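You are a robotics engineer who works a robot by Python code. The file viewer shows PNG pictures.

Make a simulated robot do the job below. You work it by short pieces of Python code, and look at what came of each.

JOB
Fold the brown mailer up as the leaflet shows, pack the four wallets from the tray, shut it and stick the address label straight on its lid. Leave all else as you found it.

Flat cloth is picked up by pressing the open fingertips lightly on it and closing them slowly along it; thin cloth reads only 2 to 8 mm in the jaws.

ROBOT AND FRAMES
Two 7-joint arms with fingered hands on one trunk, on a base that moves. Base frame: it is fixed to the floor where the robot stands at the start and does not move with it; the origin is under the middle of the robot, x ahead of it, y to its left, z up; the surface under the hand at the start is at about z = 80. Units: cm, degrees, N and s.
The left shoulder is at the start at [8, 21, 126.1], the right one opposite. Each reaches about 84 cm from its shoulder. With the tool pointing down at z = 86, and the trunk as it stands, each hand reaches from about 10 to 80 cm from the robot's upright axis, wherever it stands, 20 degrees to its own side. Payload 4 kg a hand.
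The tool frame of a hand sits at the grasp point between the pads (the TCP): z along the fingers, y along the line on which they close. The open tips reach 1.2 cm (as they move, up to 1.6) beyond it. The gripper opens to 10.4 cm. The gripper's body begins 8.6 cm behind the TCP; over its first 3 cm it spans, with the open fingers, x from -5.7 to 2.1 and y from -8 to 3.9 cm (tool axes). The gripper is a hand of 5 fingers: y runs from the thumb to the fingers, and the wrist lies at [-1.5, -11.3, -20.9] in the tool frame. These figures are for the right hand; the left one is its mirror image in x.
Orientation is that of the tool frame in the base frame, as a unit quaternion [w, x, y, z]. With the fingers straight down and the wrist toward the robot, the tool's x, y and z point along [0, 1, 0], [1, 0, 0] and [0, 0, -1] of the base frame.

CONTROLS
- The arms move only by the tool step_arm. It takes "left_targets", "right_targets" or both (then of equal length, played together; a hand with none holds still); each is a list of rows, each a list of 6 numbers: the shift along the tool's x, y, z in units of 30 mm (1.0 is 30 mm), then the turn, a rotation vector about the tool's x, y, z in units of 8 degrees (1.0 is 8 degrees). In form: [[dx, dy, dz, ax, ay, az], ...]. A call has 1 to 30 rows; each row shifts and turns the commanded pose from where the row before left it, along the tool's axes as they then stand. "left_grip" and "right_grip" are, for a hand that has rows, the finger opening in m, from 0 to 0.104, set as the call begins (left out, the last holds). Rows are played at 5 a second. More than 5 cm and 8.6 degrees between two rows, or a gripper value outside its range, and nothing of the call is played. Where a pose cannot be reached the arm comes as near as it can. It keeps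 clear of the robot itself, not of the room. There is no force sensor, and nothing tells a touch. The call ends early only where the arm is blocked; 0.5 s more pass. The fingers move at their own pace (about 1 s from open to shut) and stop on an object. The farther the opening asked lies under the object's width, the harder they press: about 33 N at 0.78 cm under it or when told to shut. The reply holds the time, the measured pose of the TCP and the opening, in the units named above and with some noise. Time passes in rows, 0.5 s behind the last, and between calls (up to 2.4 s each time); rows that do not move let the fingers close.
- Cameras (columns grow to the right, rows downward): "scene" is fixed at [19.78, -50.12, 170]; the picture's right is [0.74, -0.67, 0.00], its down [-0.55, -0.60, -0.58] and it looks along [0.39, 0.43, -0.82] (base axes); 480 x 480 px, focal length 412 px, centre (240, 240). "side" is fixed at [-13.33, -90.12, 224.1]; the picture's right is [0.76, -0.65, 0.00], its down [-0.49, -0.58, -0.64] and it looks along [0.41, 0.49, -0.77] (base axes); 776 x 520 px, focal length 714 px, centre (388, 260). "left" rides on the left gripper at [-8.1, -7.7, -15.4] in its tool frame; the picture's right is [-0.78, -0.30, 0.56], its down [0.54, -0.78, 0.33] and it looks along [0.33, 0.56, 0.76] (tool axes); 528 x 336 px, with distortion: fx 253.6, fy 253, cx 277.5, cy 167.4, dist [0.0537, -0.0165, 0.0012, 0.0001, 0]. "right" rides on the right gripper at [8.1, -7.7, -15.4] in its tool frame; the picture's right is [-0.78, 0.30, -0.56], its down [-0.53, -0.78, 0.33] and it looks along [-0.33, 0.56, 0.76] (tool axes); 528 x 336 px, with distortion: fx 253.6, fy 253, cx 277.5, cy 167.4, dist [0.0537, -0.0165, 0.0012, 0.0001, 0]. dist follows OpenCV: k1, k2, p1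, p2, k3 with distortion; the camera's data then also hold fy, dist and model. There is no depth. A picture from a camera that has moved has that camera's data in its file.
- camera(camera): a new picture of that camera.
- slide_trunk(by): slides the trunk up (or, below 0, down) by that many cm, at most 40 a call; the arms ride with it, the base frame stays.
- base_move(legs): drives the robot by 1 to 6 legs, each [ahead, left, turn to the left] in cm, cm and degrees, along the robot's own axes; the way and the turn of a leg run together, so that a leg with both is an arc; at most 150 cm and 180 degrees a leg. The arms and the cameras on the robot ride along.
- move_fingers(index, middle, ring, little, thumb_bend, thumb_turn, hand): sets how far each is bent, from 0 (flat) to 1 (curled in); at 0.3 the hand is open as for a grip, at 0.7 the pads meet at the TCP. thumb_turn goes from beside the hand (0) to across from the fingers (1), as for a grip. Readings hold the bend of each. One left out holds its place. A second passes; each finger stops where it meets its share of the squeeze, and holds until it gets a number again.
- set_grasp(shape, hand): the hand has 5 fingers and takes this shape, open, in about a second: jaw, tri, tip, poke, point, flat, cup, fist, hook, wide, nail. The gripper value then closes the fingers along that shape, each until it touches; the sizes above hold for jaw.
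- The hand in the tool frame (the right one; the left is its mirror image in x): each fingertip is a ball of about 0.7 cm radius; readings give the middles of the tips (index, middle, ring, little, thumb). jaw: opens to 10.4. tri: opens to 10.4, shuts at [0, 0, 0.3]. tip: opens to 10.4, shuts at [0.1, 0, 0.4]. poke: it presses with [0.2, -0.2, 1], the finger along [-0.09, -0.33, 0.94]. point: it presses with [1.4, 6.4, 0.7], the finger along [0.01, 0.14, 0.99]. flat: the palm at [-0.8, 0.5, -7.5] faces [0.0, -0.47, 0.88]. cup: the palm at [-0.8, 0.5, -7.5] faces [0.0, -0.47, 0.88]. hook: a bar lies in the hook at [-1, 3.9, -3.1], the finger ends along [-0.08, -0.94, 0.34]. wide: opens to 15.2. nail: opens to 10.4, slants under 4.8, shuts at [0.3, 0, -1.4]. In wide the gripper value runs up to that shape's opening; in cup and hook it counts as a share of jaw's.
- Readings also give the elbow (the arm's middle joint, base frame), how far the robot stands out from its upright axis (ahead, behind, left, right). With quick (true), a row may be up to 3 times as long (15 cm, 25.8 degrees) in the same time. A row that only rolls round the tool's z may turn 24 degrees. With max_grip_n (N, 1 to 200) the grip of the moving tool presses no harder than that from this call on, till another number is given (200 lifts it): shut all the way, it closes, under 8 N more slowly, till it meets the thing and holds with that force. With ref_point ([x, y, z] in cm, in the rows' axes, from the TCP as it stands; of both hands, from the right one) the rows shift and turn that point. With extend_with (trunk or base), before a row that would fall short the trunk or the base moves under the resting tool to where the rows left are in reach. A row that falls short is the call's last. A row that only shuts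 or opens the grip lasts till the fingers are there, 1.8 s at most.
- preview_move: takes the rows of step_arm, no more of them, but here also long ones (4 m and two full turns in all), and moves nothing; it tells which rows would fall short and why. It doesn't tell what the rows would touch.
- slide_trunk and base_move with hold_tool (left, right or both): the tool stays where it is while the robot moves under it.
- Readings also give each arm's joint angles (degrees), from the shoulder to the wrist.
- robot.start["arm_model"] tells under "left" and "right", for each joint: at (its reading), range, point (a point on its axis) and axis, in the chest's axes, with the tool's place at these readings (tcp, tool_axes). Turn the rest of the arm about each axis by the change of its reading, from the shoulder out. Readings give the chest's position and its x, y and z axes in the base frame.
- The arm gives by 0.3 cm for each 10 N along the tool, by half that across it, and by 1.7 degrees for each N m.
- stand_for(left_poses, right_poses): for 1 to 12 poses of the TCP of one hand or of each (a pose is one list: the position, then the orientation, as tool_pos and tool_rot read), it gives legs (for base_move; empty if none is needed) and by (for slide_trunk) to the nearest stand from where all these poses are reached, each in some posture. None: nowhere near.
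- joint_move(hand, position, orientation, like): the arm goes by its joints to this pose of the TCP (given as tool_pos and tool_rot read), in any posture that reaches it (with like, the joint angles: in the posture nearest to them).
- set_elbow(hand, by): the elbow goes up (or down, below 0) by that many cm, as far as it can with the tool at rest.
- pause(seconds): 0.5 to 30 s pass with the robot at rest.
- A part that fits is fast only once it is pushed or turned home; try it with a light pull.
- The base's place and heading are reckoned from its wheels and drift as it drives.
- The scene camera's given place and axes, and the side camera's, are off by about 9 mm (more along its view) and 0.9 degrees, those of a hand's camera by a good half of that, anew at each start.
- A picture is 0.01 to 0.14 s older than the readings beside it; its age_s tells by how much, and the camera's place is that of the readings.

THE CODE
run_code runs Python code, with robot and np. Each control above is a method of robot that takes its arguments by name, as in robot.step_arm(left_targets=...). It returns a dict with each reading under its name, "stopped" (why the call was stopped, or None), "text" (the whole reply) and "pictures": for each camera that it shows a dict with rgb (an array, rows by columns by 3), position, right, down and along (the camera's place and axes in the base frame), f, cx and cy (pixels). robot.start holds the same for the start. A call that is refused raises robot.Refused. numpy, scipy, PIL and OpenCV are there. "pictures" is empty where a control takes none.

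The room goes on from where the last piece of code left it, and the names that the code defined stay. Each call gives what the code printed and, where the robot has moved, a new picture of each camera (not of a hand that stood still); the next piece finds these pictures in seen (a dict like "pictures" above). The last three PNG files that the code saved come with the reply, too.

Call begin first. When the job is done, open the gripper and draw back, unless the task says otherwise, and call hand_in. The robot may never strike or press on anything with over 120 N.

Request:
begin()

```text
The code runs in /workdir/runs/start0.
t: 0.0
left_tool_pos: [45.91, 50.03, 108.78]
left_tool_rot: [0.0, 0.708, 0.706, -0.001]
left_grip_width: 10.35
left_shape: jaw
left_bend: [0.3, 0.3, 0.3, 0.3, 0.3, 0.97]
left_fingertips: [[-0.6, 5.82, 0.3], [1.15, 5.85, 0.43], [2.79, 5.98, -0.04], [4.29, 5.61, -1.93], [0.0, -5.97, 0.2]]
left_joint angles: [73.9, 58.1, -37.1, 88.0, 55.2, -95.8, -15.5]
left_elbow: [13.65, 44.92, 109.01]
right_tool_pos: [47.49, -25.48, 100.12]
right_tool_rot: [-0.001, 0.707, 0.707, 0.0]
right_grip_width: 10.38
right_shape: jaw
right_bend: [0.3, 0.3, 0.3, 0.3, 0.3, 0.97]
right_fingertips: [[0.57, 5.75, 0.26], [-1.07, 5.89, 0.45], [-2.79, 5.86, 0.02], [-4.32, 5.7, -1.89], [0.03, -5.88, 0.22]]
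right_joint angles: [-0.7, 23.3, 15.4, 114.7, 3.3, -101.3, -13.8]
right_elbow: [18.26, -20.42, 97.72]
trunk travel left (down, up): [-63.6, 20.4]
robot x, y, heading: [0.09, 0.14, -0.1]
stands out: [55.1, 27.0, 56.2, 31.8]
chest position: [0.29, 0.08, 126.17]
chest axes: [[1.0, 0.0, -0.0021], [0.0, 1.0, -0.001], [0.0021, 0.001, 1.0]]
at 0 s; pictures: scene, right, left, side
```

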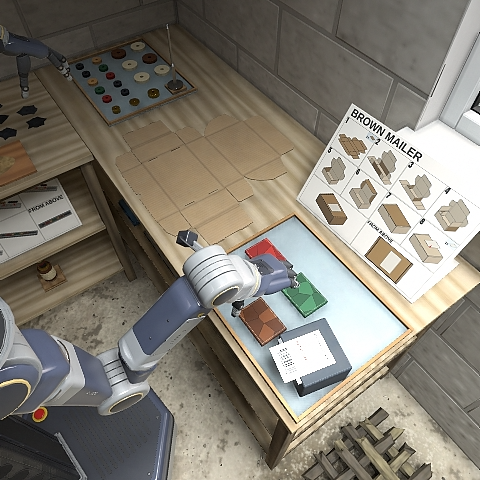

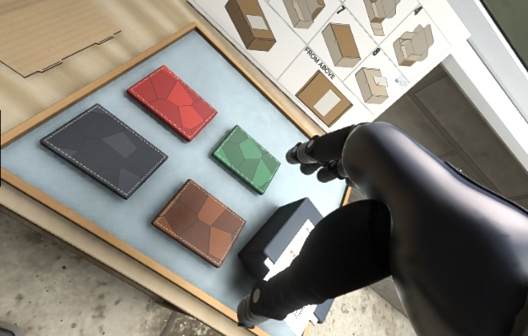

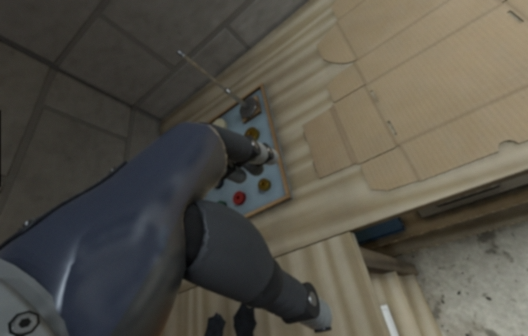

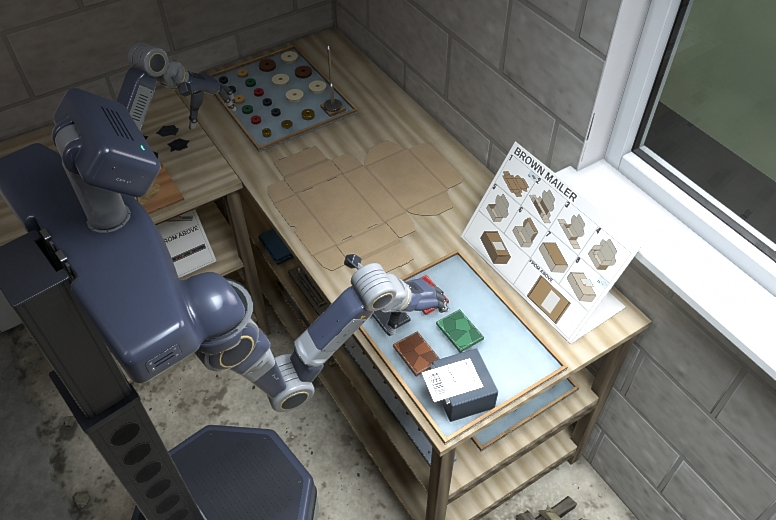

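```python
from PIL import Image
import cv2, json
S=robot.start
print(S.keys())
print(S['arm_model'])
P=S['pictures']
for k,v in P.items():
    print(k,{a:(b if a!='rgb' else b.shape) for a,b in v.items()})
def crop(img,box,s,name):
    im=Image.fromarray(img).crop(box)
    im=im.resize((int(im.width*s),int(im.height*s)),Image.LANCZOS); im.save(name)
crop(P['scene']['rgb'],(290,95,480,310),5,'a.png')
crop(P['side']['rgb'],(455,135,645,345),5,'b.png')
crop(P['scene']['rgb'],(100,100,310,260),5,'c.png')
```

```text
dict_keys(['stopped', 'text', 't', 'left_tool_pos', 'left_tool_rot', 'left_grip_width', 'left_shape', 'left_bend', 'left_fingertips', 'left_joint angles', 'left_elbow', 'right_tool_pos', 'right_tool_rot', 'right_grip_width', 'right_shape', 'right_bend', 'right_fingertips', 'right_joint angles', 'right_elbow', 'trunk travel left (down, up)', 'robot x, y, heading', 'stands out', 'chest position', 'chest axes', 'pictures', 'arm_model'])
{'left': {'at': [73.9, 58.12, -37.1, 87.97, 55.25, -95.78, -15.52], 'range': [[-107.0, 107.0], [-66.0, 124.0], [-147.0, 147.0], [2.0, 147.0], [-164.0, 164.0], [-115.0, 115.0], [-172.0, 172.0]], 'point': [[7.72, 20.87, 7.05], [7.73, 20.88, 0.05], [9.86, 28.22, -4.69], [13.44, 44.89, -17.11], [19.77, 45.83, -9.68], [34.1, 51.25, 3.78], [38.34, 51.25, -1.79]], 'axis': [[-0.0021, -0.001, 1.0], [0.9608, -0.2774, 0.0018], [-0.2367, -0.8164, 0.5268], [0.6791, -0.5268, -0.5113], [-0.7029, -0.2655, -0.6599], [0.213, -0.9637, 0.1609], [-0.6044, -0.0006, 0.7967]], 'slides': [False, False, False, False, False, False, False], 'tcp': [45.52, 49.76, -17.1], 'tool_axes': [[0.0001, 1.0, 0.0009], [1.0, -0.0001, 0.0033], [0.0033, 0.0009, -1.0]]}, 'right': {'at': [-0.71, 23.35, 15.44, 114.68, 3.28, -101.33, -13.78], 'range': [[-107.0, 107.0], [-66.0, 124.0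], [-147.0, 147.0], [2.0, 147.0], [-164.0, 164.0], [-115.0, 115.0], [-172.0, 172.0]], 'point': [[7.72, -21.13, 7.01], [7.73, -21.12, 0.01], [11.32, -21.07, -8.25], [17.9, -20.44, -28.28], [22.58, -22.49, -19.91], [35.64, -27.28, -4.98], [39.87, -27.27, -10.56]], 'axis': [[0.0021, 0.001, -1.0], [0.0124, -0.9999, -0.001], [0.3982, 0.0058, -0.9173], [-0.2322, -0.9668, -0.1069], [0.64, -0.2347, 0.7316], [-0.19, -0.971, -0.1453], [0.6043, 0.001, -0.7968]], 'slides': [False, False, False, False, False, False, False], 'tcp': [47.05, -25.75, -25.87], 'tool_axes': [[0.0002, 1.0, 0.0014], [1.0, -0.0002, 0.0031], [0.0031, 0.0014, -1.0]]}}
scene {'position': array([ 19.78, -50.12, 170.  ]), 'right': array([ 0.7399, -0.6727,  0.    ]), 'down': array([-0.5486, -0.6035, -0.5786]), 'along': array([ 0.3892,  0.4282, -0.8156]), 'f': 411.5, 'cx': 240.0, 'cy': 240.0, 'age_s': 0.083, 'rgb': (480, 480, 3)}
right {'position': array([ 40.  , -17.32, 115.48]), 'right': array([ 0.2977, -0.7757,  0.5565]), 'down': array([-0.7773, -0.5353, -0.3303]), 'along': array([ 0.5542, -0.3343, -0.7624]), 'f': 253.6, 'cx': 277.5, 'cy': 167.4, 'fy': 253.0, 'dist': array([ 0.0537, -0.0165,  0.0012,  0.0001,  0.    ]), 'model': 'radial', 'age_s': 0.074, 'rgb': (336, 528, 3)}
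left {'position': array([ 38.1 ,  41.85, 124.22]), 'right': array([-0.2965, -0.7764, -0.5561]), 'down': array([-0.777 ,  0.5346, -0.3323]), 'along': array([ 0.5553,  0.3337, -0.7618]), 'f': 253.6, 'cx': 277.5, 'cy': 167.4, 'fy': 253.0, 'dist': array([ 0.0537, -0.0165,  0.0012,  0.0001,  0.    ]), 'model': 'radial', 'age_s': 0.076, 'rgb': (336, 528, 3)}
side {'position': array([-13.33, -90.12, 224.1 ]), 'right': array([ 0.7642, -0.645 ,  0.    ]), 'down': array([-0.4937, -0.585 , -0.6435]), 'along': array([ 0.415 ,  0.4918, -0.7655]), 'f': 714.3, 'cx': 388.0, 'cy': 260.0, 'age_s': 0.106, 'rgb': (520, 776, 3)}
at 0 s; pictures: a.png, b.png, c.png
```

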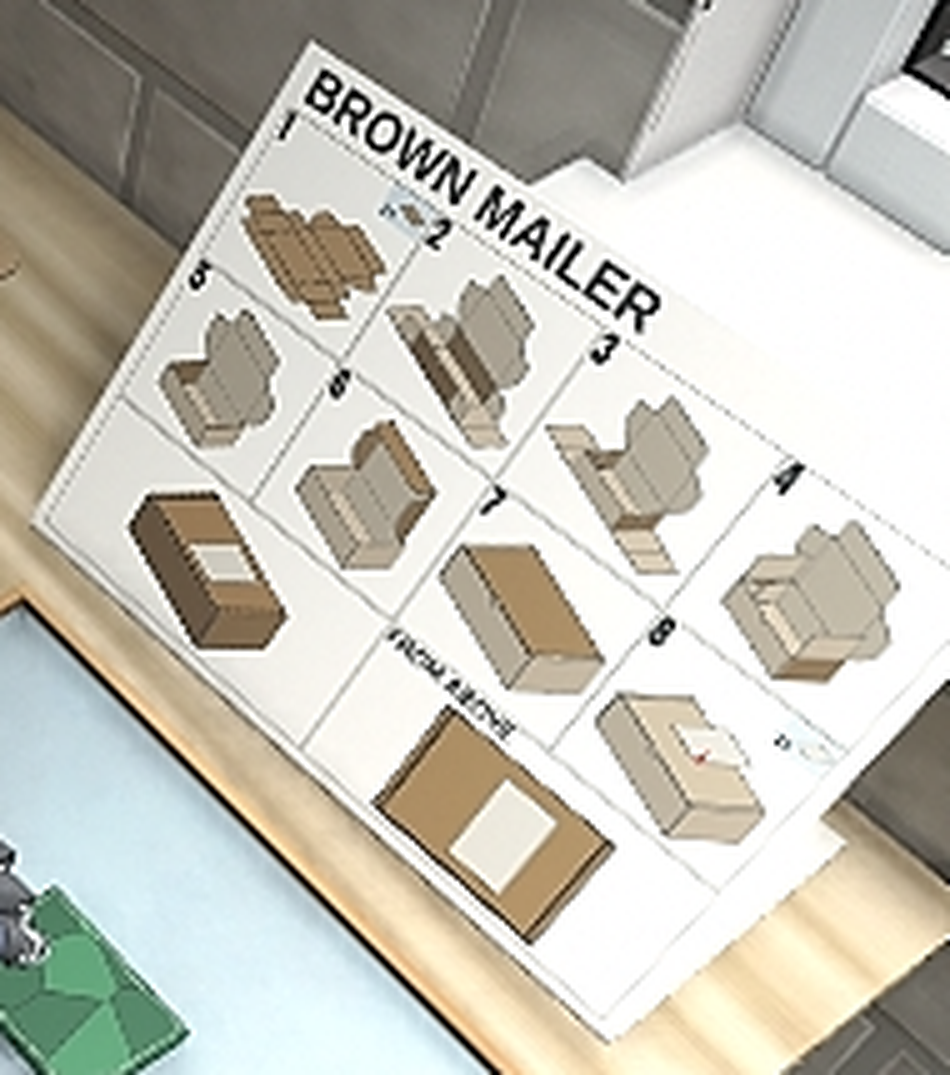

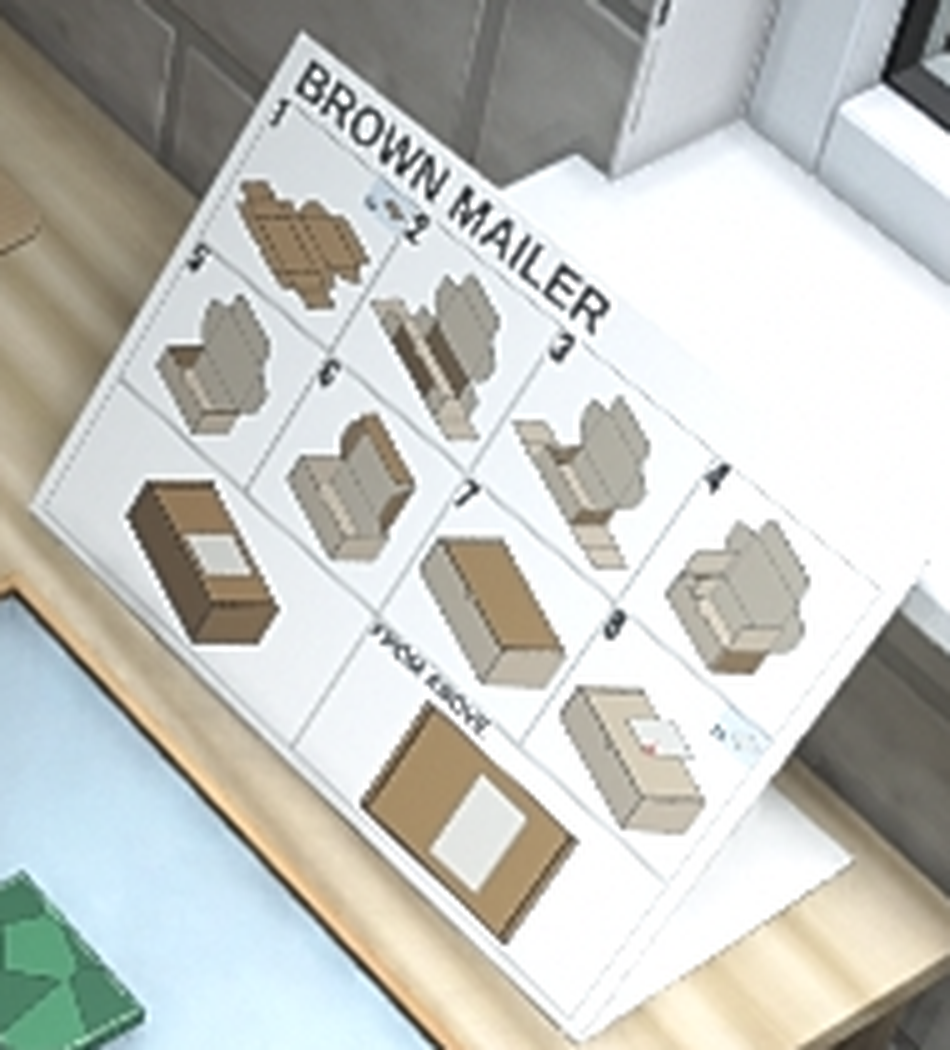

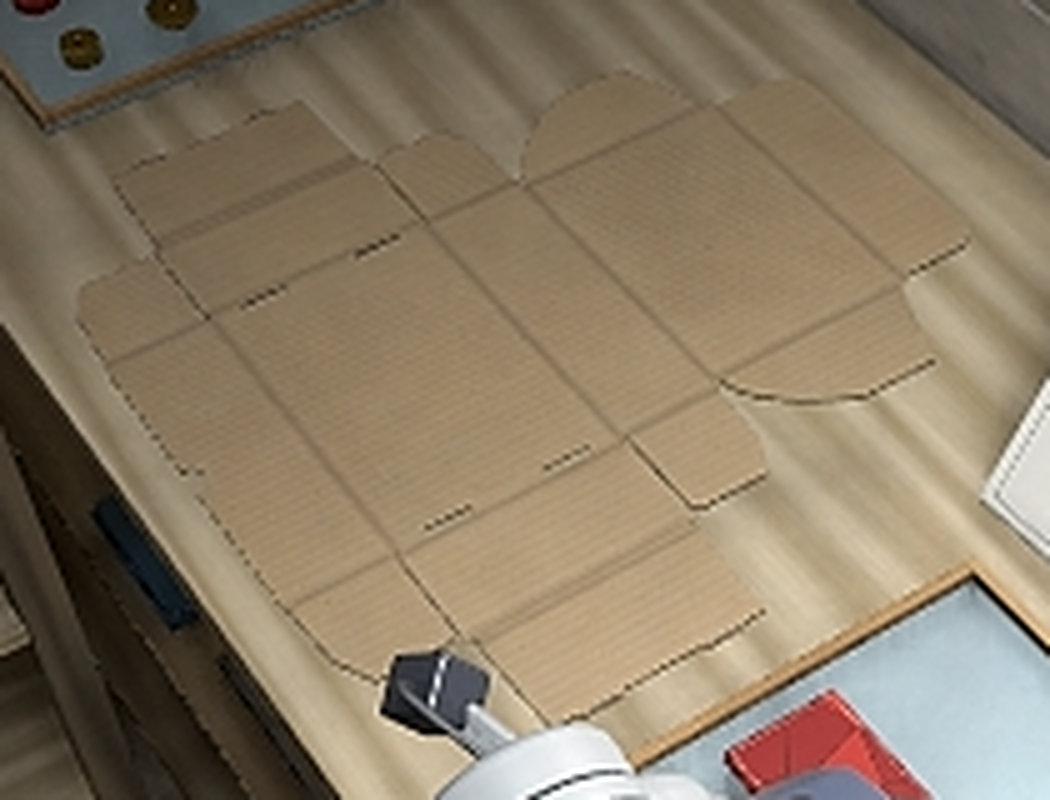

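```python
from scipy.spatial.transform import Rotation as Rot
from PIL import ImageDraw
def proj(c,Pw):
    Pw=np.atleast_2d(np.array(Pw,float)); d=Pw-np.array(c['position'])
    x=d@np.array(c['right']);y=d@np.array(c['down']);z=d@np.array(c['along'])
    z=np.where(z<1e-3,1e-3,z)
    x=x/z;y=y/z
    if 'dist' in c and c['dist'] is not None:
        k1,k2,p1,p2,k3=c['dist'];r2=np.minimum(x*x+y*y,3.5)
        rad=1+k1*r2+k2*r2**2+k3*r2**3
        x,y=x*rad+2*p1*x*y+p2*(r2+2*x*x), y*rad+p1*(r2+2*y*y)+2*p2*x*y
    return np.stack([c['f']*x+c['cx'],c.get('fy',c['f'])*y+c['cy']],1)
def ray(c,u,v):
    x=(u-c['cx'])/c['f'];y=(v-c['cy'])/c.get('fy',c['f'])
    if 'dist' in c and c['dist'] is not None:
        p=cv2.undistortPoints(np.array([[[x,y]]],float),np.eye(3),np.array(c['dist'],float))[0,0];x,y=p
    d=x*np.array(c['right'])+y*np.array(c['down'])+np.array(c['along'])
    return np.array(c['position'],float),d/np.linalg.norm(d)
def onz(c,u,v,z=80):
    o,d=ray(c,u,v);return o+d*(z-o[2])/d[2]
def tri(obs):
    A=np.zeros((3,3));b=np.zeros(3)
    for c,u,v in obs:
        o,d=ray(c,u,v);M=np.eye(3)-np.outer(d,d);A+=M;b+=M@o
    p=np.linalg.solve(A,b)
    return p,[round(float(np.linalg.norm(np.cross(p-ray(c,u,v)[0],ray(c,u,v)[1]))),2) for c,u,v in obs]
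def ortho(c,x0,x1,y0,y1,z=80,s=15,name=None,grid=5):
    # picture: up=+x, left=+y
    xs=np.arange(x1,x0,-1/s);ys=np.arange(y1,y0,-1/s)
    X,Y=np.meshgrid(xs,ys,indexing='ij')
    uv=proj(c,np.stack([X.ravel(),Y.ravel(),np.full(X.size,z)],1)).reshape(X.shape+(2,)).astype(np.float32)
    im=cv2.remap(c['rgb'],uv[...,0]-0.5,uv[...,1]-0.5,cv2.INTER_CUBIC)
    I=Image.fromarray(im);D=ImageDraw.Draw(I)
    if grid:
        for x in np.arange(np.ceil(x0/grid)*grid,x1+.01,grid):
            for y in np.arange(np.ceil(y0/grid)*grid,y1+.01,grid):
                u=(y1-y)*s;v=(x1-x)*s
                D.line([u-3,v,u+3,v],fill=(0,255,255));D.line([u,v-3,u,v+3],fill=(0,255,255))
            D.text((2,(x1-x)*s-5),'%g'%x,fill=(255,255,0))
        for y in np.arange(np.ceil(y0/grid)*grid,y1+.01,grid):
            D.text(((y1-y)*s-5,2),'%g'%y,fill=(255,255,0))
    if name:I.save(name)
    return I
ortho(P['scene'],25,105,-55,75,80,9,'a.png')
ortho(P['side'],25,105,-55,75,80,9,'b.png')
ortho(P['left'],25,105,-55,75,80,9,'c.png')
```

```text
at 0 s; pictures: a.png, b.png, c.png
```

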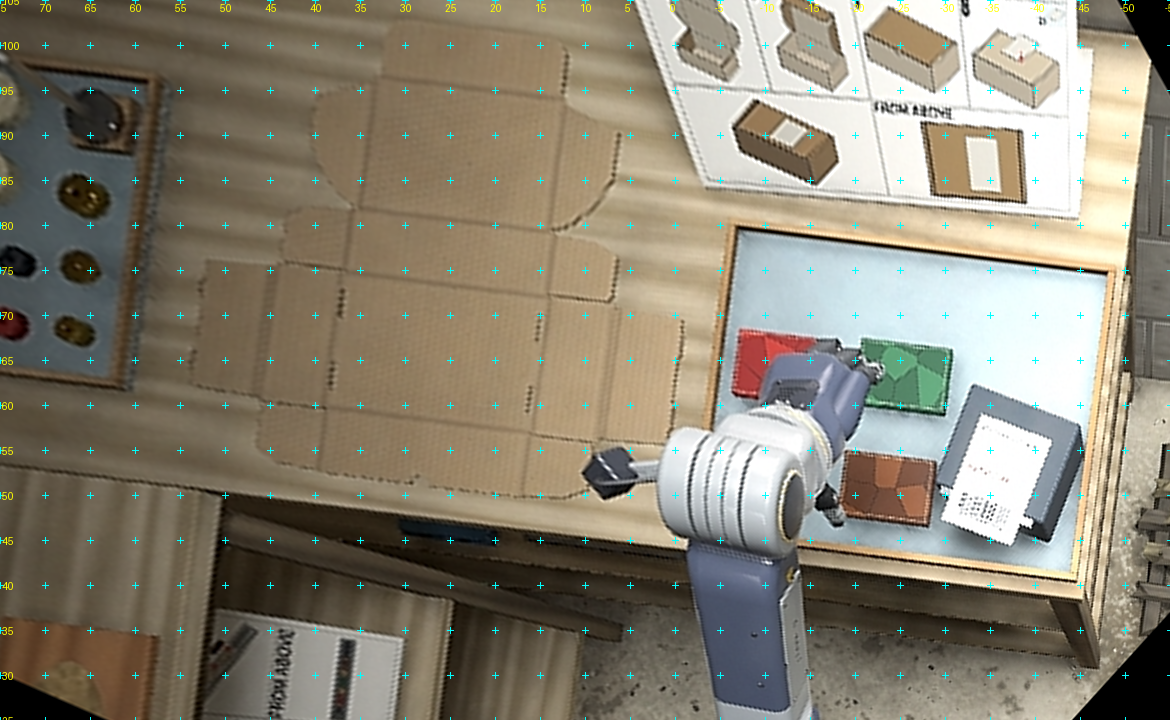

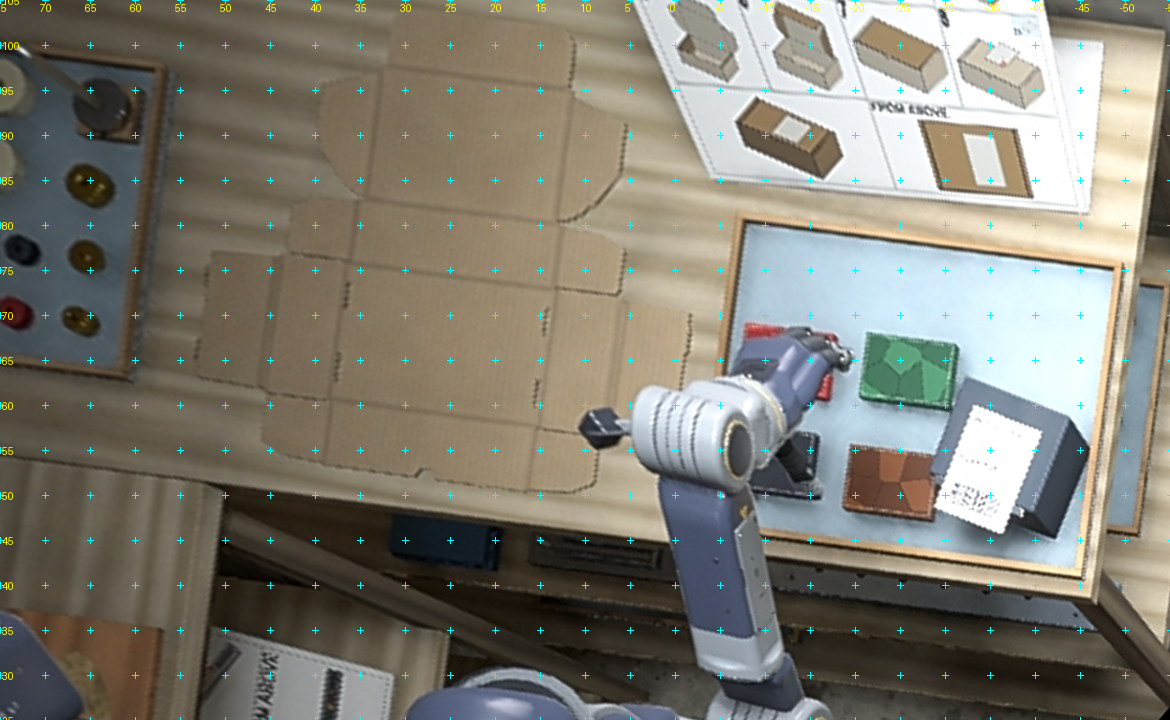

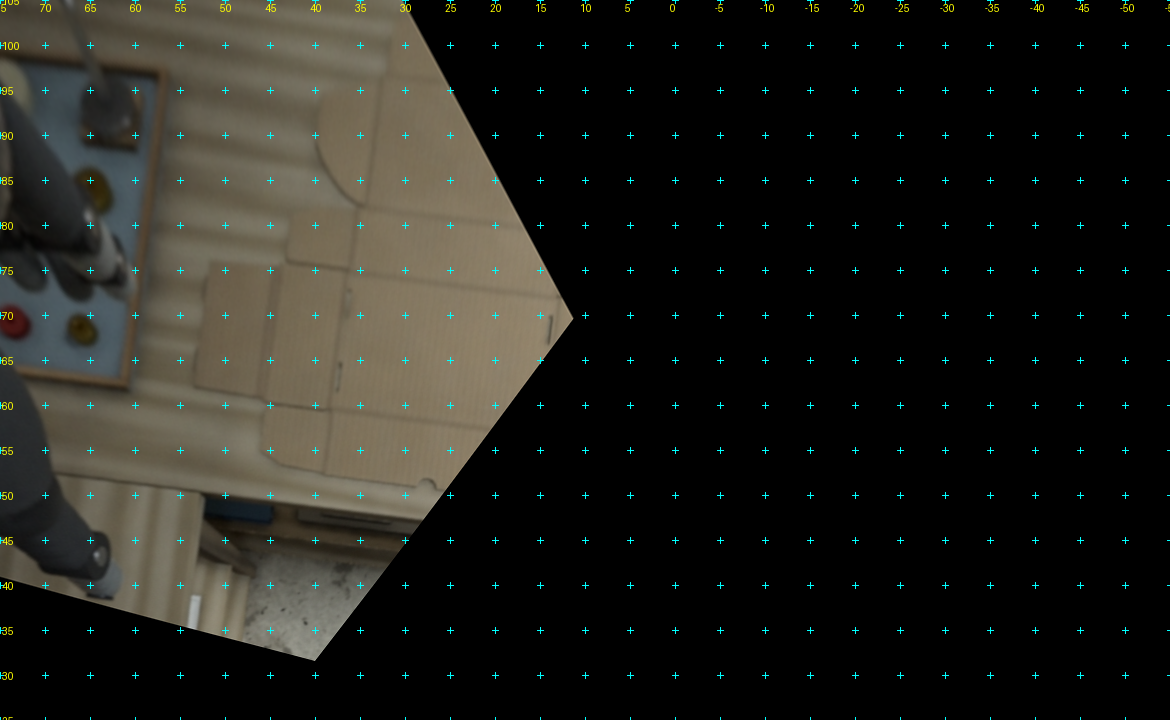

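```python
def q2R(q): return Rot.from_quat([q[1],q[2],q[3],q[0]]).as_matrix()
def R2q(R):
    q=Rot.from_matrix(R).as_quat();return [float(q[3]),float(q[0]),float(q[1]),float(q[2])]
def Rax(ax,deg):
    ax={'x':[1,0,0],'y':[0,1,0],'z':[0,0,1]}[ax] if isinstance(ax,str) else ax
    ax=np.array(ax,float);return Rot.from_rotvec(ax/np.linalg.norm(ax)*np.radians(deg)).as_matrix()
RD=np.array([[0,1,0],[1,0,0],[0,0,-1.]]).T
last=dict(S)
CMD={h:(np.array(S[h+'_tool_pos']),q2R(S[h+'_tool_rot'])) for h in('left','right')}
def meas(h): return np.array(last[h+'_tool_pos']),q2R(last[h+'_tool_rot'])
def upd(r):
    global last
    for k,v in r.items():
        if k!='pictures': last[k]=v
    return r
def sync(h=None):
    for k in ([h] if h else ['left','right']): CMD[k]=meas(k)
def interp(p0,R0,p1,R1,n):
    rv=Rot.from_matrix(R0.T@R1).as_rotvec()
    return [(p0+(p1-p0)*(i/n),R0@Rot.from_rotvec(rv*i/n).as_matrix()) for i in range(1,n+1)]
def nsteps(p0,R0,p1,R1,v,w):
    return max(1,int(np.ceil(max(np.linalg.norm(p1-p0)/v,np.degrees(np.linalg.norm(Rot.from_matrix(R0.T@R1).as_rotvec()))/w)-1e-6)))
def torows(p,R,poses):
    rows=[]
    for p1,R1 in poses:
        d=R.T@(p1-p)/3.0; a=np.degrees(Rot.from_matrix(R.T@R1).as_rotvec())/8
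        rows.append([float(x) for x in list(d)+list(a)]);p,R=p1,R1
    return rows
def err(h):
    p,R=meas(h);pc,Rc=CMD[h]
    return np.round(p-pc,2),round(float(np.degrees(np.linalg.norm(Rot.from_matrix(R.T@Rc).as_rotvec()))),1)
def status(hs=('left','right')):
    for h in hs:
        print(h,'pos',last[h+'_tool_pos'],'err',*err(h),'w',last[h+'_grip_width'],'J',last[h+'_joint angles'],'elb',last[h+'_elbow'])
def play(L=None,Rr=None,**kw):
    n=max(len(L or []),len(Rr or []))
    tr={}
    if L: tr['left']=list(L)+[L[-1]]*(n-len(L))
    if Rr: tr['right']=list(Rr)+[Rr[-1]]*(n-len(Rr))
    for i in range(0,n,30):
        a=dict(kw)
        for h,ps in tr.items(): a[h+'_targets']=torows(*CMD[h],ps[i:i+30])
        r=upd(robot.step_arm(**a))
        for h,ps in tr.items(): CMD[h]=ps[i:i+30][-1]
        if r['stopped']:
            print('STOPPED',r['stopped']);status(tr.keys())
            for h in tr: sync(h)
            return False
    return True
def path(h,wps,v=3,w=7):
    p,R=CMD[h];out=[]
    for wp in wps:
        p1=np.array(wp[0],float) if wp[0] is not None else p; R1=wp[1] if wp[1] is not None else R
        out+=interp(p,R,p1,R1,nsteps(p,R,p1,R1,v,w));p,R=p1,R1
    return out
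def go(h,p=None,R=None,v=3,w=7,**kw):
    ps=path(h,[(p,R)],v,w)
    return play(L=ps,**kw) if h=='left' else play(Rr=ps,**kw)
def prev(h,wps):
    ps=[(np.array(p,float),R) for p,R in wps]
    r=robot.preview_move(**{h+'_targets':torows(*CMD[h],ps)});return r['text']
def cam(n):
    r=robot.camera(camera=n);return r['pictures'][n]
R1=Rax('z',10)@Rax('y',-25)@RD
print(prev('right',[([62,-32,103],R1)]))
```

```text
every row is in reach
right fingertips at the last pose, as now bent (base frame): [[67.1, -30.6, 105.2], [67.5, -32.3, 105.2], [67.6, -34.0, 105.5], [66.9, -35.7, 107.2], [56.7, -33.1, 100.4]]
at 0 s; pictures: scene, side
```

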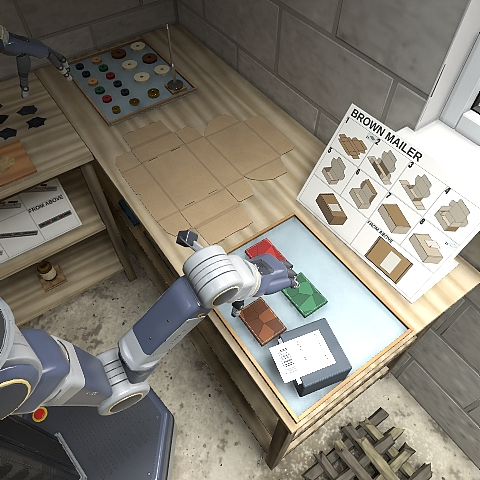

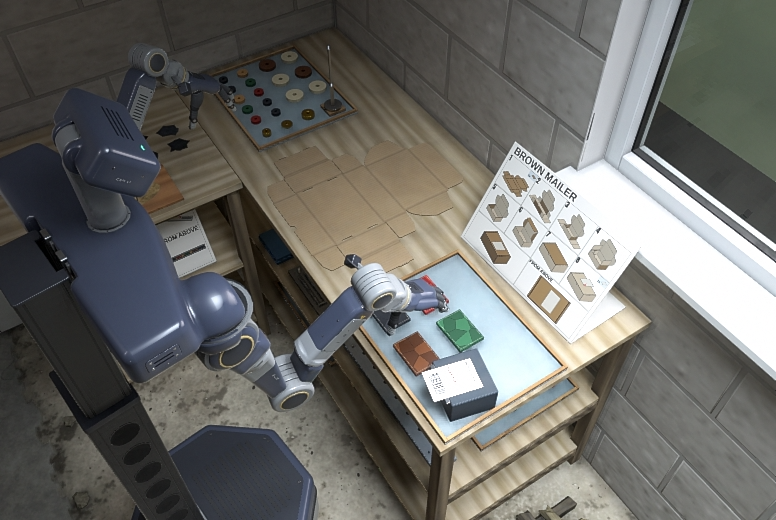

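```python
for nm,a,b in [('TL',(353,103),(516,141)),('BL',(297,200),(461,238)),('BR',(411,303),(571,343))]:
    print(nm,tri([(P['scene'],*a),(P['side'],*b)]))
R1=Rax('z',10)@Rax('y',-25)@RD
go('right',[68,-30,100],R1); status()
```

```text
TL (array([105.39782127,  -1.23504835, 101.02037129]), [0.26, 0.26])
BL (array([93.09897583,  2.83415572, 67.90701558]), [0.04, 0.04])
BR (array([ 84.85952304, -44.14721439,  74.48070738]), [0.29, 0.29])
left pos [45.87, 50.02, 108.8] err [-0.04 -0.01  0.02] 0.0 w 10.35 J [74.0, 58.1, -37.0, 88.0, 55.3, -95.9, -15.5] elb [13.65, 44.92, 109.01]
right pos [67.68, -29.99, 100.01] err [-0.32  0.01  0.01] 0.1 w 10.37 J [7.4, 37.5, 18.0, 76.2, 25.1, -60.9, -39.0] elb [24.67, -22.28, 101.1]
at 2 s; pictures: scene, right, side
```

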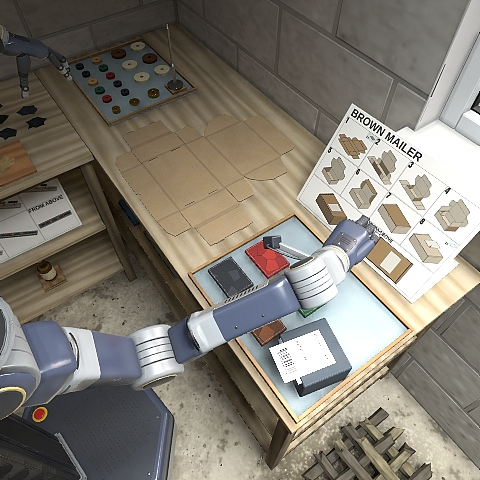

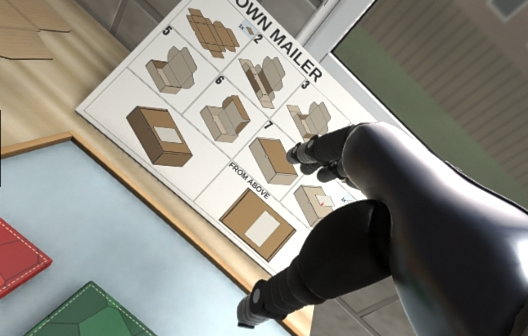

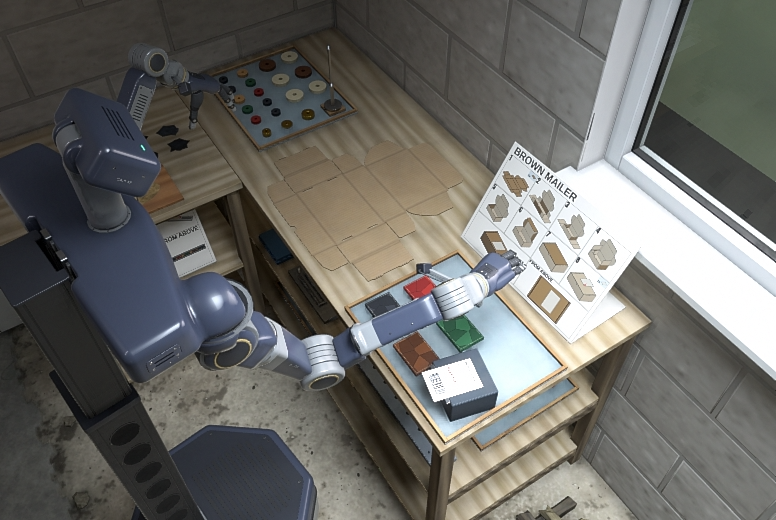

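```python
c=seen['right']
print(tri([(c,76,110),(P['scene'],297,200)]))
print(tri([(c,258,37),(P['scene'],377,141)]))
print(tri([(c,305,85),(P['scene'],411,165)]))
print(tri([(c,262,261),(P['scene'],396,283)]))
print(prev('right',[([76,-26,106],Rax('y',-25)@RD)]))
```

```text
(array([83.25092409, -4.6961325 , 81.70615047]), [0.36, 0.36])
(array([ 94.68242682, -16.57971653, 103.82984039]), [0.58, 0.58])
(array([ 93.88197238, -26.48356499, 103.64068269]), [0.51, 0.51])
(array([ 81.09385217, -39.15484724,  81.69494126]), [0.35, 0.35])
every row is in reach
right fingertips at the last pose, as now bent (base frame): [[81.3, -25.6, 108.2], [81.4, -27.3, 108.2], [81.2, -29.0, 108.6], [80.2, -30.5, 110.2], [70.6, -26.2, 103.4]]
at 2 s; pictures: scene, side
```

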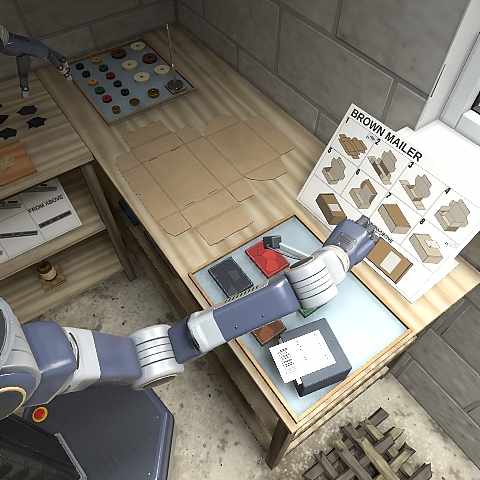

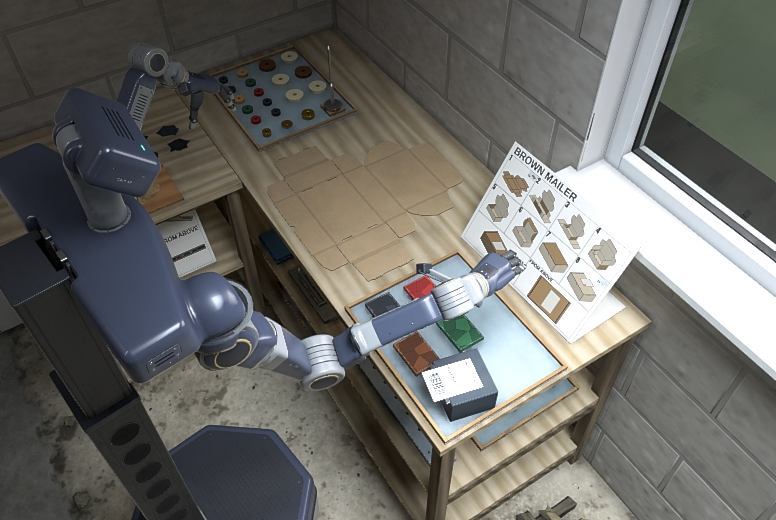

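```python
def planeview(c,o,ex,ey,w,h,s,name):
    us=np.arange(0,w,1/s);vs=np.arange(0,h,1/s)
    V,U=np.meshgrid(vs,us,indexing='ij')
    pts=np.array(o)+U.ravel()[:,None]*np.array(ex)+V.ravel()[:,None]*np.array(ey)
    uv=proj(c,pts).reshape(U.shape+(2,)).astype(np.float32)
    im=cv2.remap(c['rgb'],uv[...,0]-0.5,uv[...,1]-0.5,cv2.INTER_CUBIC)
    I=Image.fromarray(im)
    if name:I.save(name)
    return I
lex=np.array([-0.075,-0.997,0]);ley=np.array([-0.49,0.04,-0.87])
lo=np.array([83.3,-4.7,81.7])-ley*31-lex*1
go('right',[78,-22,104],Rax('y',-30)@RD); c1=cam('right')
planeview(c1,lo,lex,ley,44,33,26,'a.png')
go('right',[77,-40,103],Rax('y',-30)@RD); c2=cam('right')
planeview(c2,lo,lex,ley,44,33,26,'b.png'); status()
```

```text
left pos [45.91, 49.98, 108.81] err [ 0.   -0.05  0.03] 0.0 w 10.35 J [74.0, 58.0, -37.1, 88.0, 55.3, -95.8, -15.6] elb [13.42, 45.01, 109.08]
right pos [76.86, -40.03, 103.17] err [-0.14 -0.03  0.17] 0.3 w 10.37 J [15.9, 56.2, 18.4, 46.7, 25.0, -44.5, -43.7] elb [31.48, -27.07, 107.89]
at 7 s; pictures: scene, right, side, a.png, b.png
```

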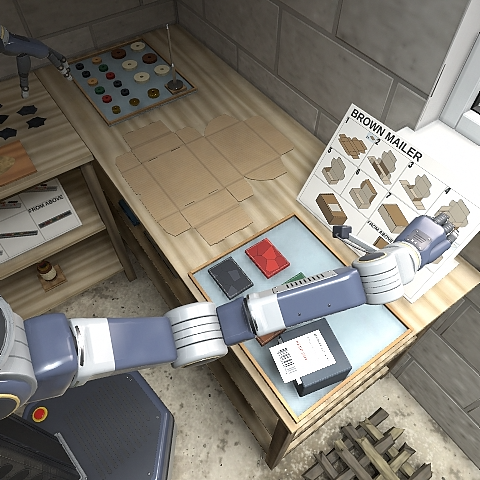

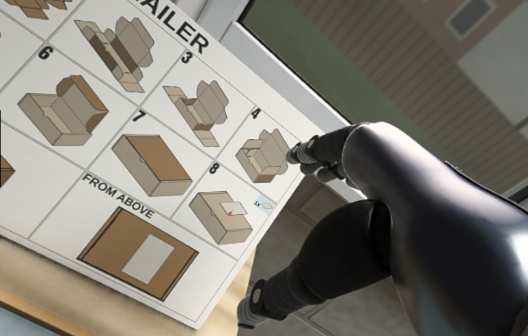

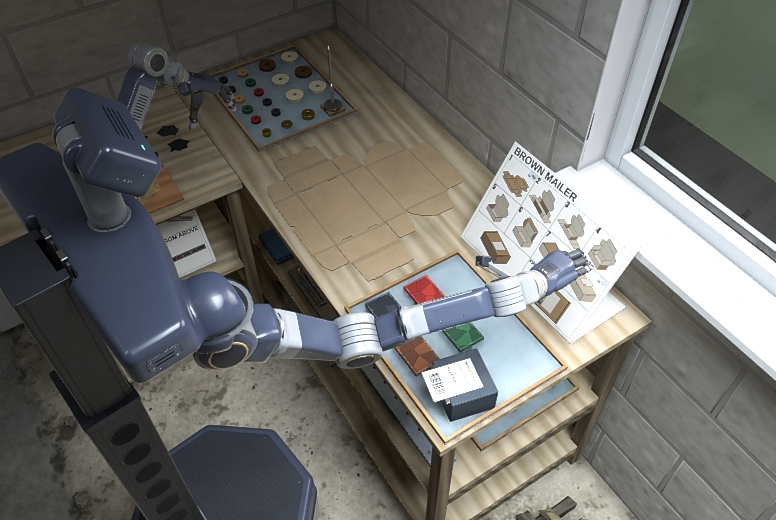

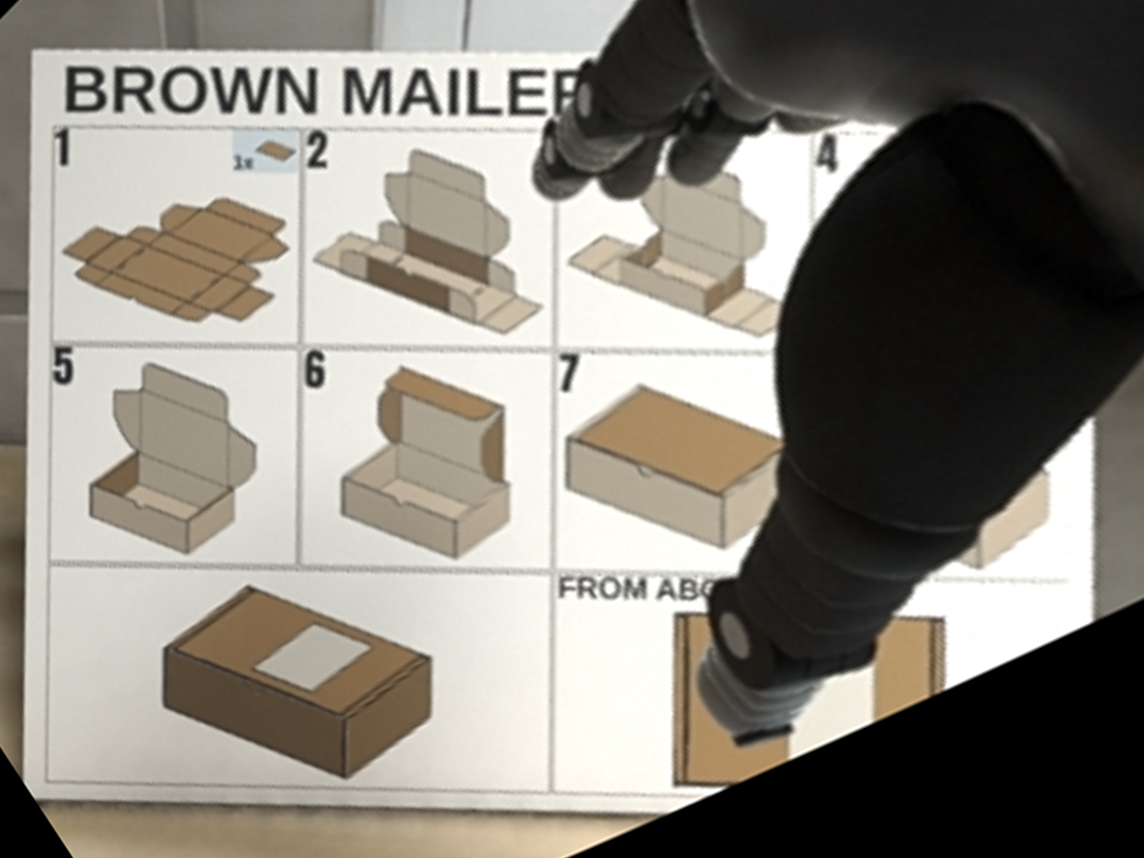

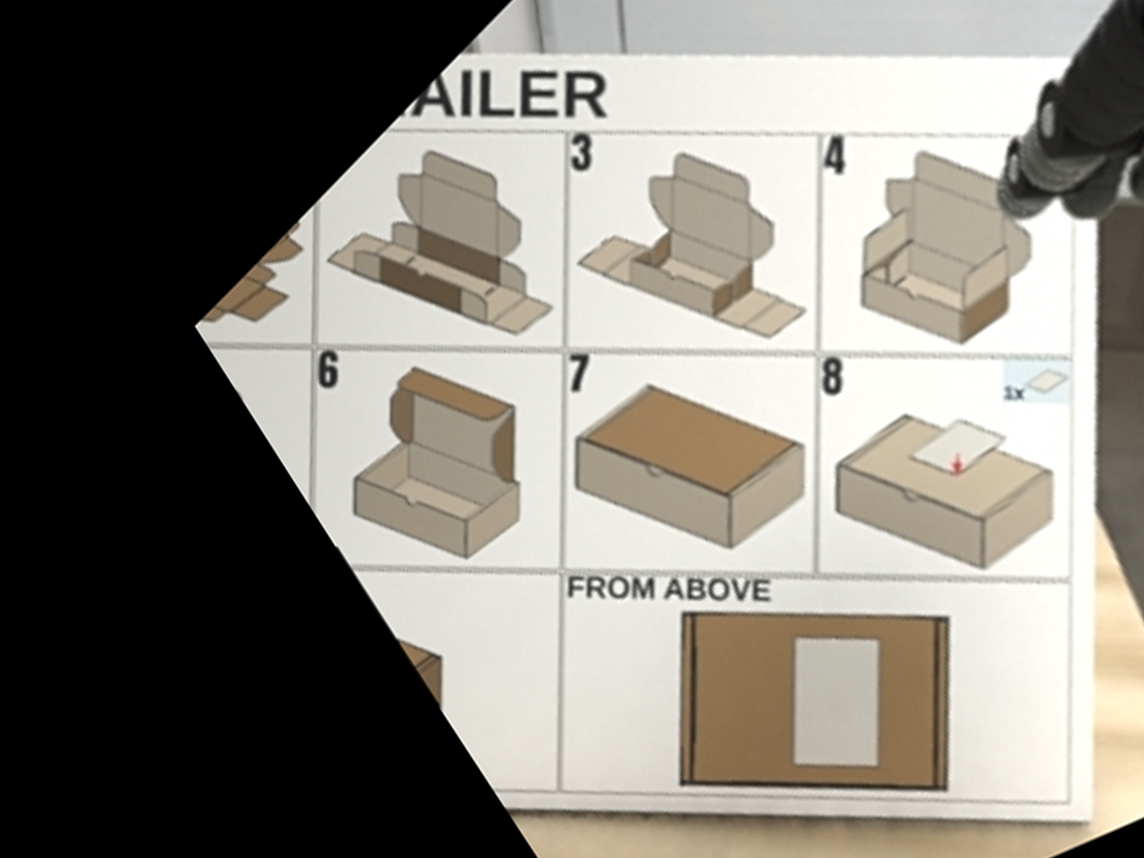

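```python
go('right',[48,-25,108],RD)
go('left',[46,35,108],RD)
r=upd(robot.base_move(legs=[[8,17,-6.5]]));print(r['text']);sync()
```

```text
t: 14.6
left_tool_pos: [59.02, 45.71, 108.22]
left_tool_rot: [0.0, 0.749, 0.663, -0.002]
left_grip_width: 10.35
left_shape: jaw
left_bend: [0.3, 0.3, 0.3, 0.3, 0.3, 0.97]
left_fingertips: [[-0.6, 5.82, 0.3], [1.15, 5.85, 0.43], [2.79, 5.98, -0.04], [4.29, 5.61, -1.93], [0.0, -5.97, 0.2]]
left_joint angles: [64.7, 50.8, -43.5, 111.0, 46.5, -102.1, 8.2]
left_elbow: [29.82, 56.28, 106.16]
right_tool_pos: [53.7, -13.74, 108.14]
right_tool_rot: [0.002, 0.75, 0.661, -0.001]
right_grip_width: 10.37
right_shape: jaw
right_bend: [0.3, 0.3, 0.3, 0.3, 0.3, 0.97]
right_fingertips: [[0.57, 5.75, 0.26], [-1.07, 5.89, 0.45], [-2.79, 5.86, 0.02], [-4.32, 5.7, -1.89], [0.03, -5.88, 0.22]]
right_joint angles: [18.6, 38.8, -9.4, 114.7, 12.5, -115.3, 0.0]
right_elbow: [29.7, -12.43, 101.54]
trunk travel left (down, up): [-63.6, 20.4]
robot x, y, heading: [9.43, 16.39, -7.0]
stands out: [55.7, 27.0, 48.7, 32.2]
chest position: [9.29, 16.73, 126.09]
chest axes: [[0.9927, -0.1209, -0.0025], [0.1209, 0.9927, -0.0008], [0.0025, 0.0005, 1.0]]
at 15 s; pictures: scene, right, left, side
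```

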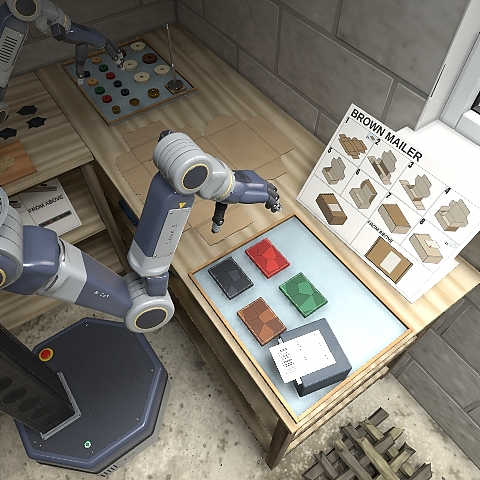

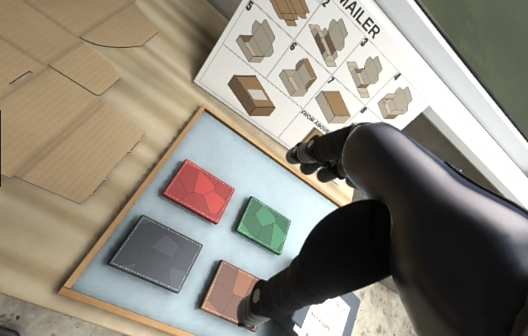

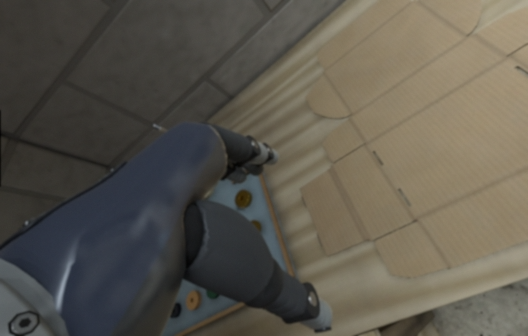

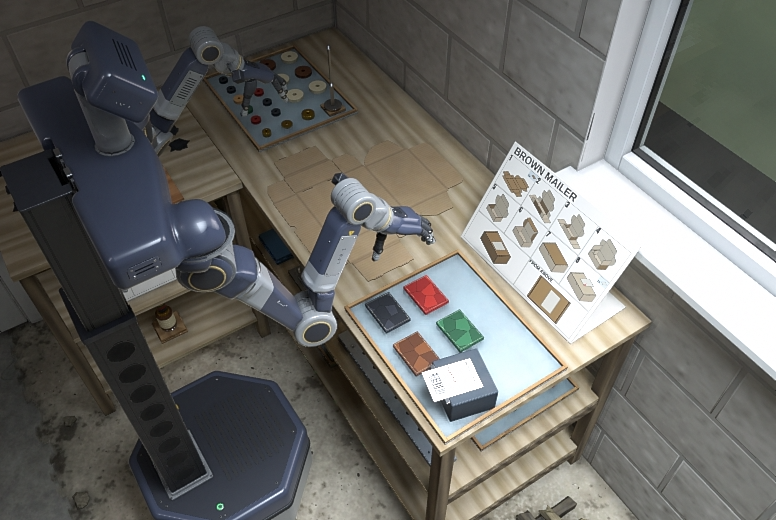

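```python
cs=seen['side'];csc=seen['scene']
def rob(p):
    x,y,h=last['robot x, y, heading'];return np.round(Rax('z',-h)@(np.array(p)-[x,y,0]),1)
print('legs',rob(onz(cs,110,412,0)),rob(onz(cs,265,332,0)),rob(onz(cs,440,519,0)))
print('lefttable',rob(onz(cs,241,186,80)),rob(onz(cs,30,272,80)))
for z in (10,20,30):
    print(z,[rob(onz(cs,*p,z)).tolist() for p in [(130,460),(150,405),(215,372),(272,381),(308,428),(295,490)]])
FK={}
for b in np.arange(0,1.01,0.1):
    b=round(float(b),2)
    r=upd(robot.move_fingers(index=b,middle=b,ring=b,little=b,thumb_bend=0.0,thumb_turn=0.0,hand='right'))
    FK[b]=(r['right_bend'],r['right_fingertips']);print(b,r['right_bend'],r['right_fingertips'])
```

```text
legs [-25.2  44.3   0. ] [35.1 44.9 -0. ] [ 49.  -48.7   0. ]
lefttable [36.4 39.5 80. ] [-23.5  40.4  80. ]
10 [[-24.9, 17.6, 10.0], [-12.5, 32.7, 10.0], [11.0, 32.5, 10.0], [25.9, 18.6, 10.0], [27.7, -3.6, 10.0], [14.2, -19.7, 10.0]]
20 [[-24.2, 11.7, 20.0], [-12.3, 26.1, 20.0], [10.1, 26.0, 20.0], [24.3, 12.6, 20.0], [25.9, -8.5, 20.0], [13.1, -23.8, 20.0]]
30 [[-23.5, 5.8, 30.0], [-12.2, 19.5, 30.0], [9.1, 19.4, 30.0], [22.6, 6.7, 30.0], [24.2, -13.4, 30.0], [12.0, -28.0, 30.0]]
0.0 [0.16, 0.05, 0.0, 0.08, 0.06, 0.66] [[1.02, 7.75, -0.65], [-1.11, 10.0, -1.49], [-3.28, 9.81, -2.43], [-5.08, 7.11, -3.04], [5.38, -7.79, -2.04]]
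0.1 [0.1, 0.1, 0.11, 0.1, 0.05, 0.16] [[1.01, 8.54, -1.28], [-1.08, 9.19, -0.77], [-3.14, 8.59, -1.4], [-4.91, 6.95, -2.97], [10.24, -5.53, -7.16]]
0.2 [0.21, 0.2, 0.2, 0.2, 0.1, 0.01] [[0.85, 7.33, -0.44], [-1.15, 7.6, -0.01], [-2.94, 7.39, -0.58], [-4.57, 6.4, -2.51], [10.8, -4.26, -8.74]]
0.3 [0.31, 0.3, 0.3, 0.29, 0.0, 0.01] [[0.57, 5.79, 0.3], [-1.1, 5.95, 0.44], [-2.61, 6.06, -0.04], [-4.38, 5.72, -2.02], [10.61, -4.6, -9.0]]
0.4 [0.4, 0.4, 0.4, 0.39, 0.0, 0.01] [[0.55, 4.56, 0.37], [-1.09, 4.65, 0.42], [-2.63, 4.74, 0.1], [-4.35, 4.84, -1.53], [10.61, -4.6, -9.0]]
0.5 [0.5, 0.5, 0.5, 0.41, 0.0, 0.01] [[0.53, 3.31, 0.4], [-1.17, 3.3, 0.35], [-2.64, 3.37, 0.04], [-4.55, 4.46, -1.39], [10.61, -4.6, -9.0]]
0.6 [0.6, 0.6, 0.6, 0.45, 0.0, 0.01] [[0.58, 2.06, 0.34], [-1.05, 2.06, 0.37], [-2.7, 2.13, -0.03], [-4.81, 4.01, -1.25], [10.61, -4.6, -9.0]]
0.7 [0.7, 0.7, 0.7, 0.55, 0.0, 0.01] [[0.58, 0.78, 0.38], [-1.14, 0.67, 0.42], [-2.63, 0.77, 0.14], [-4.19, 2.52, -0.92], [10.61, -4.6, -9.0]]
0.8 [0.79, 0.8, 0.8, 0.61, 0.0, 0.01] [[0.52, -1.1, -1.22], [-1.0, -1.02, -1.59], [-2.5, -1.12, -1.93], [-4.07, 1.63, -0.91], [10.61, -4.6, -9.0]]
0.9 [0.88, 0.9, 0.9, 0.67, 0.0, 0.01] [[0.31, -1.66, -3.34], [-0.95, -1.37, -3.96], [-2.38, -1.79, -4.3], [-4.17, 1.0, -0.97], [10.61, -4.6, -9.0]]
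1.0 [0.98, 1.0, 1.0, 0.72, 0.0, 0.01] [[0.47, -0.91, -5.34], [-0.84, -0.71, -5.76], [-2.5, -1.01, -6.31], [-3.98, -0.14, -1.14], [10.61, -4.6, -9.0]]
at 27 s; pictures: scene, right, side
```

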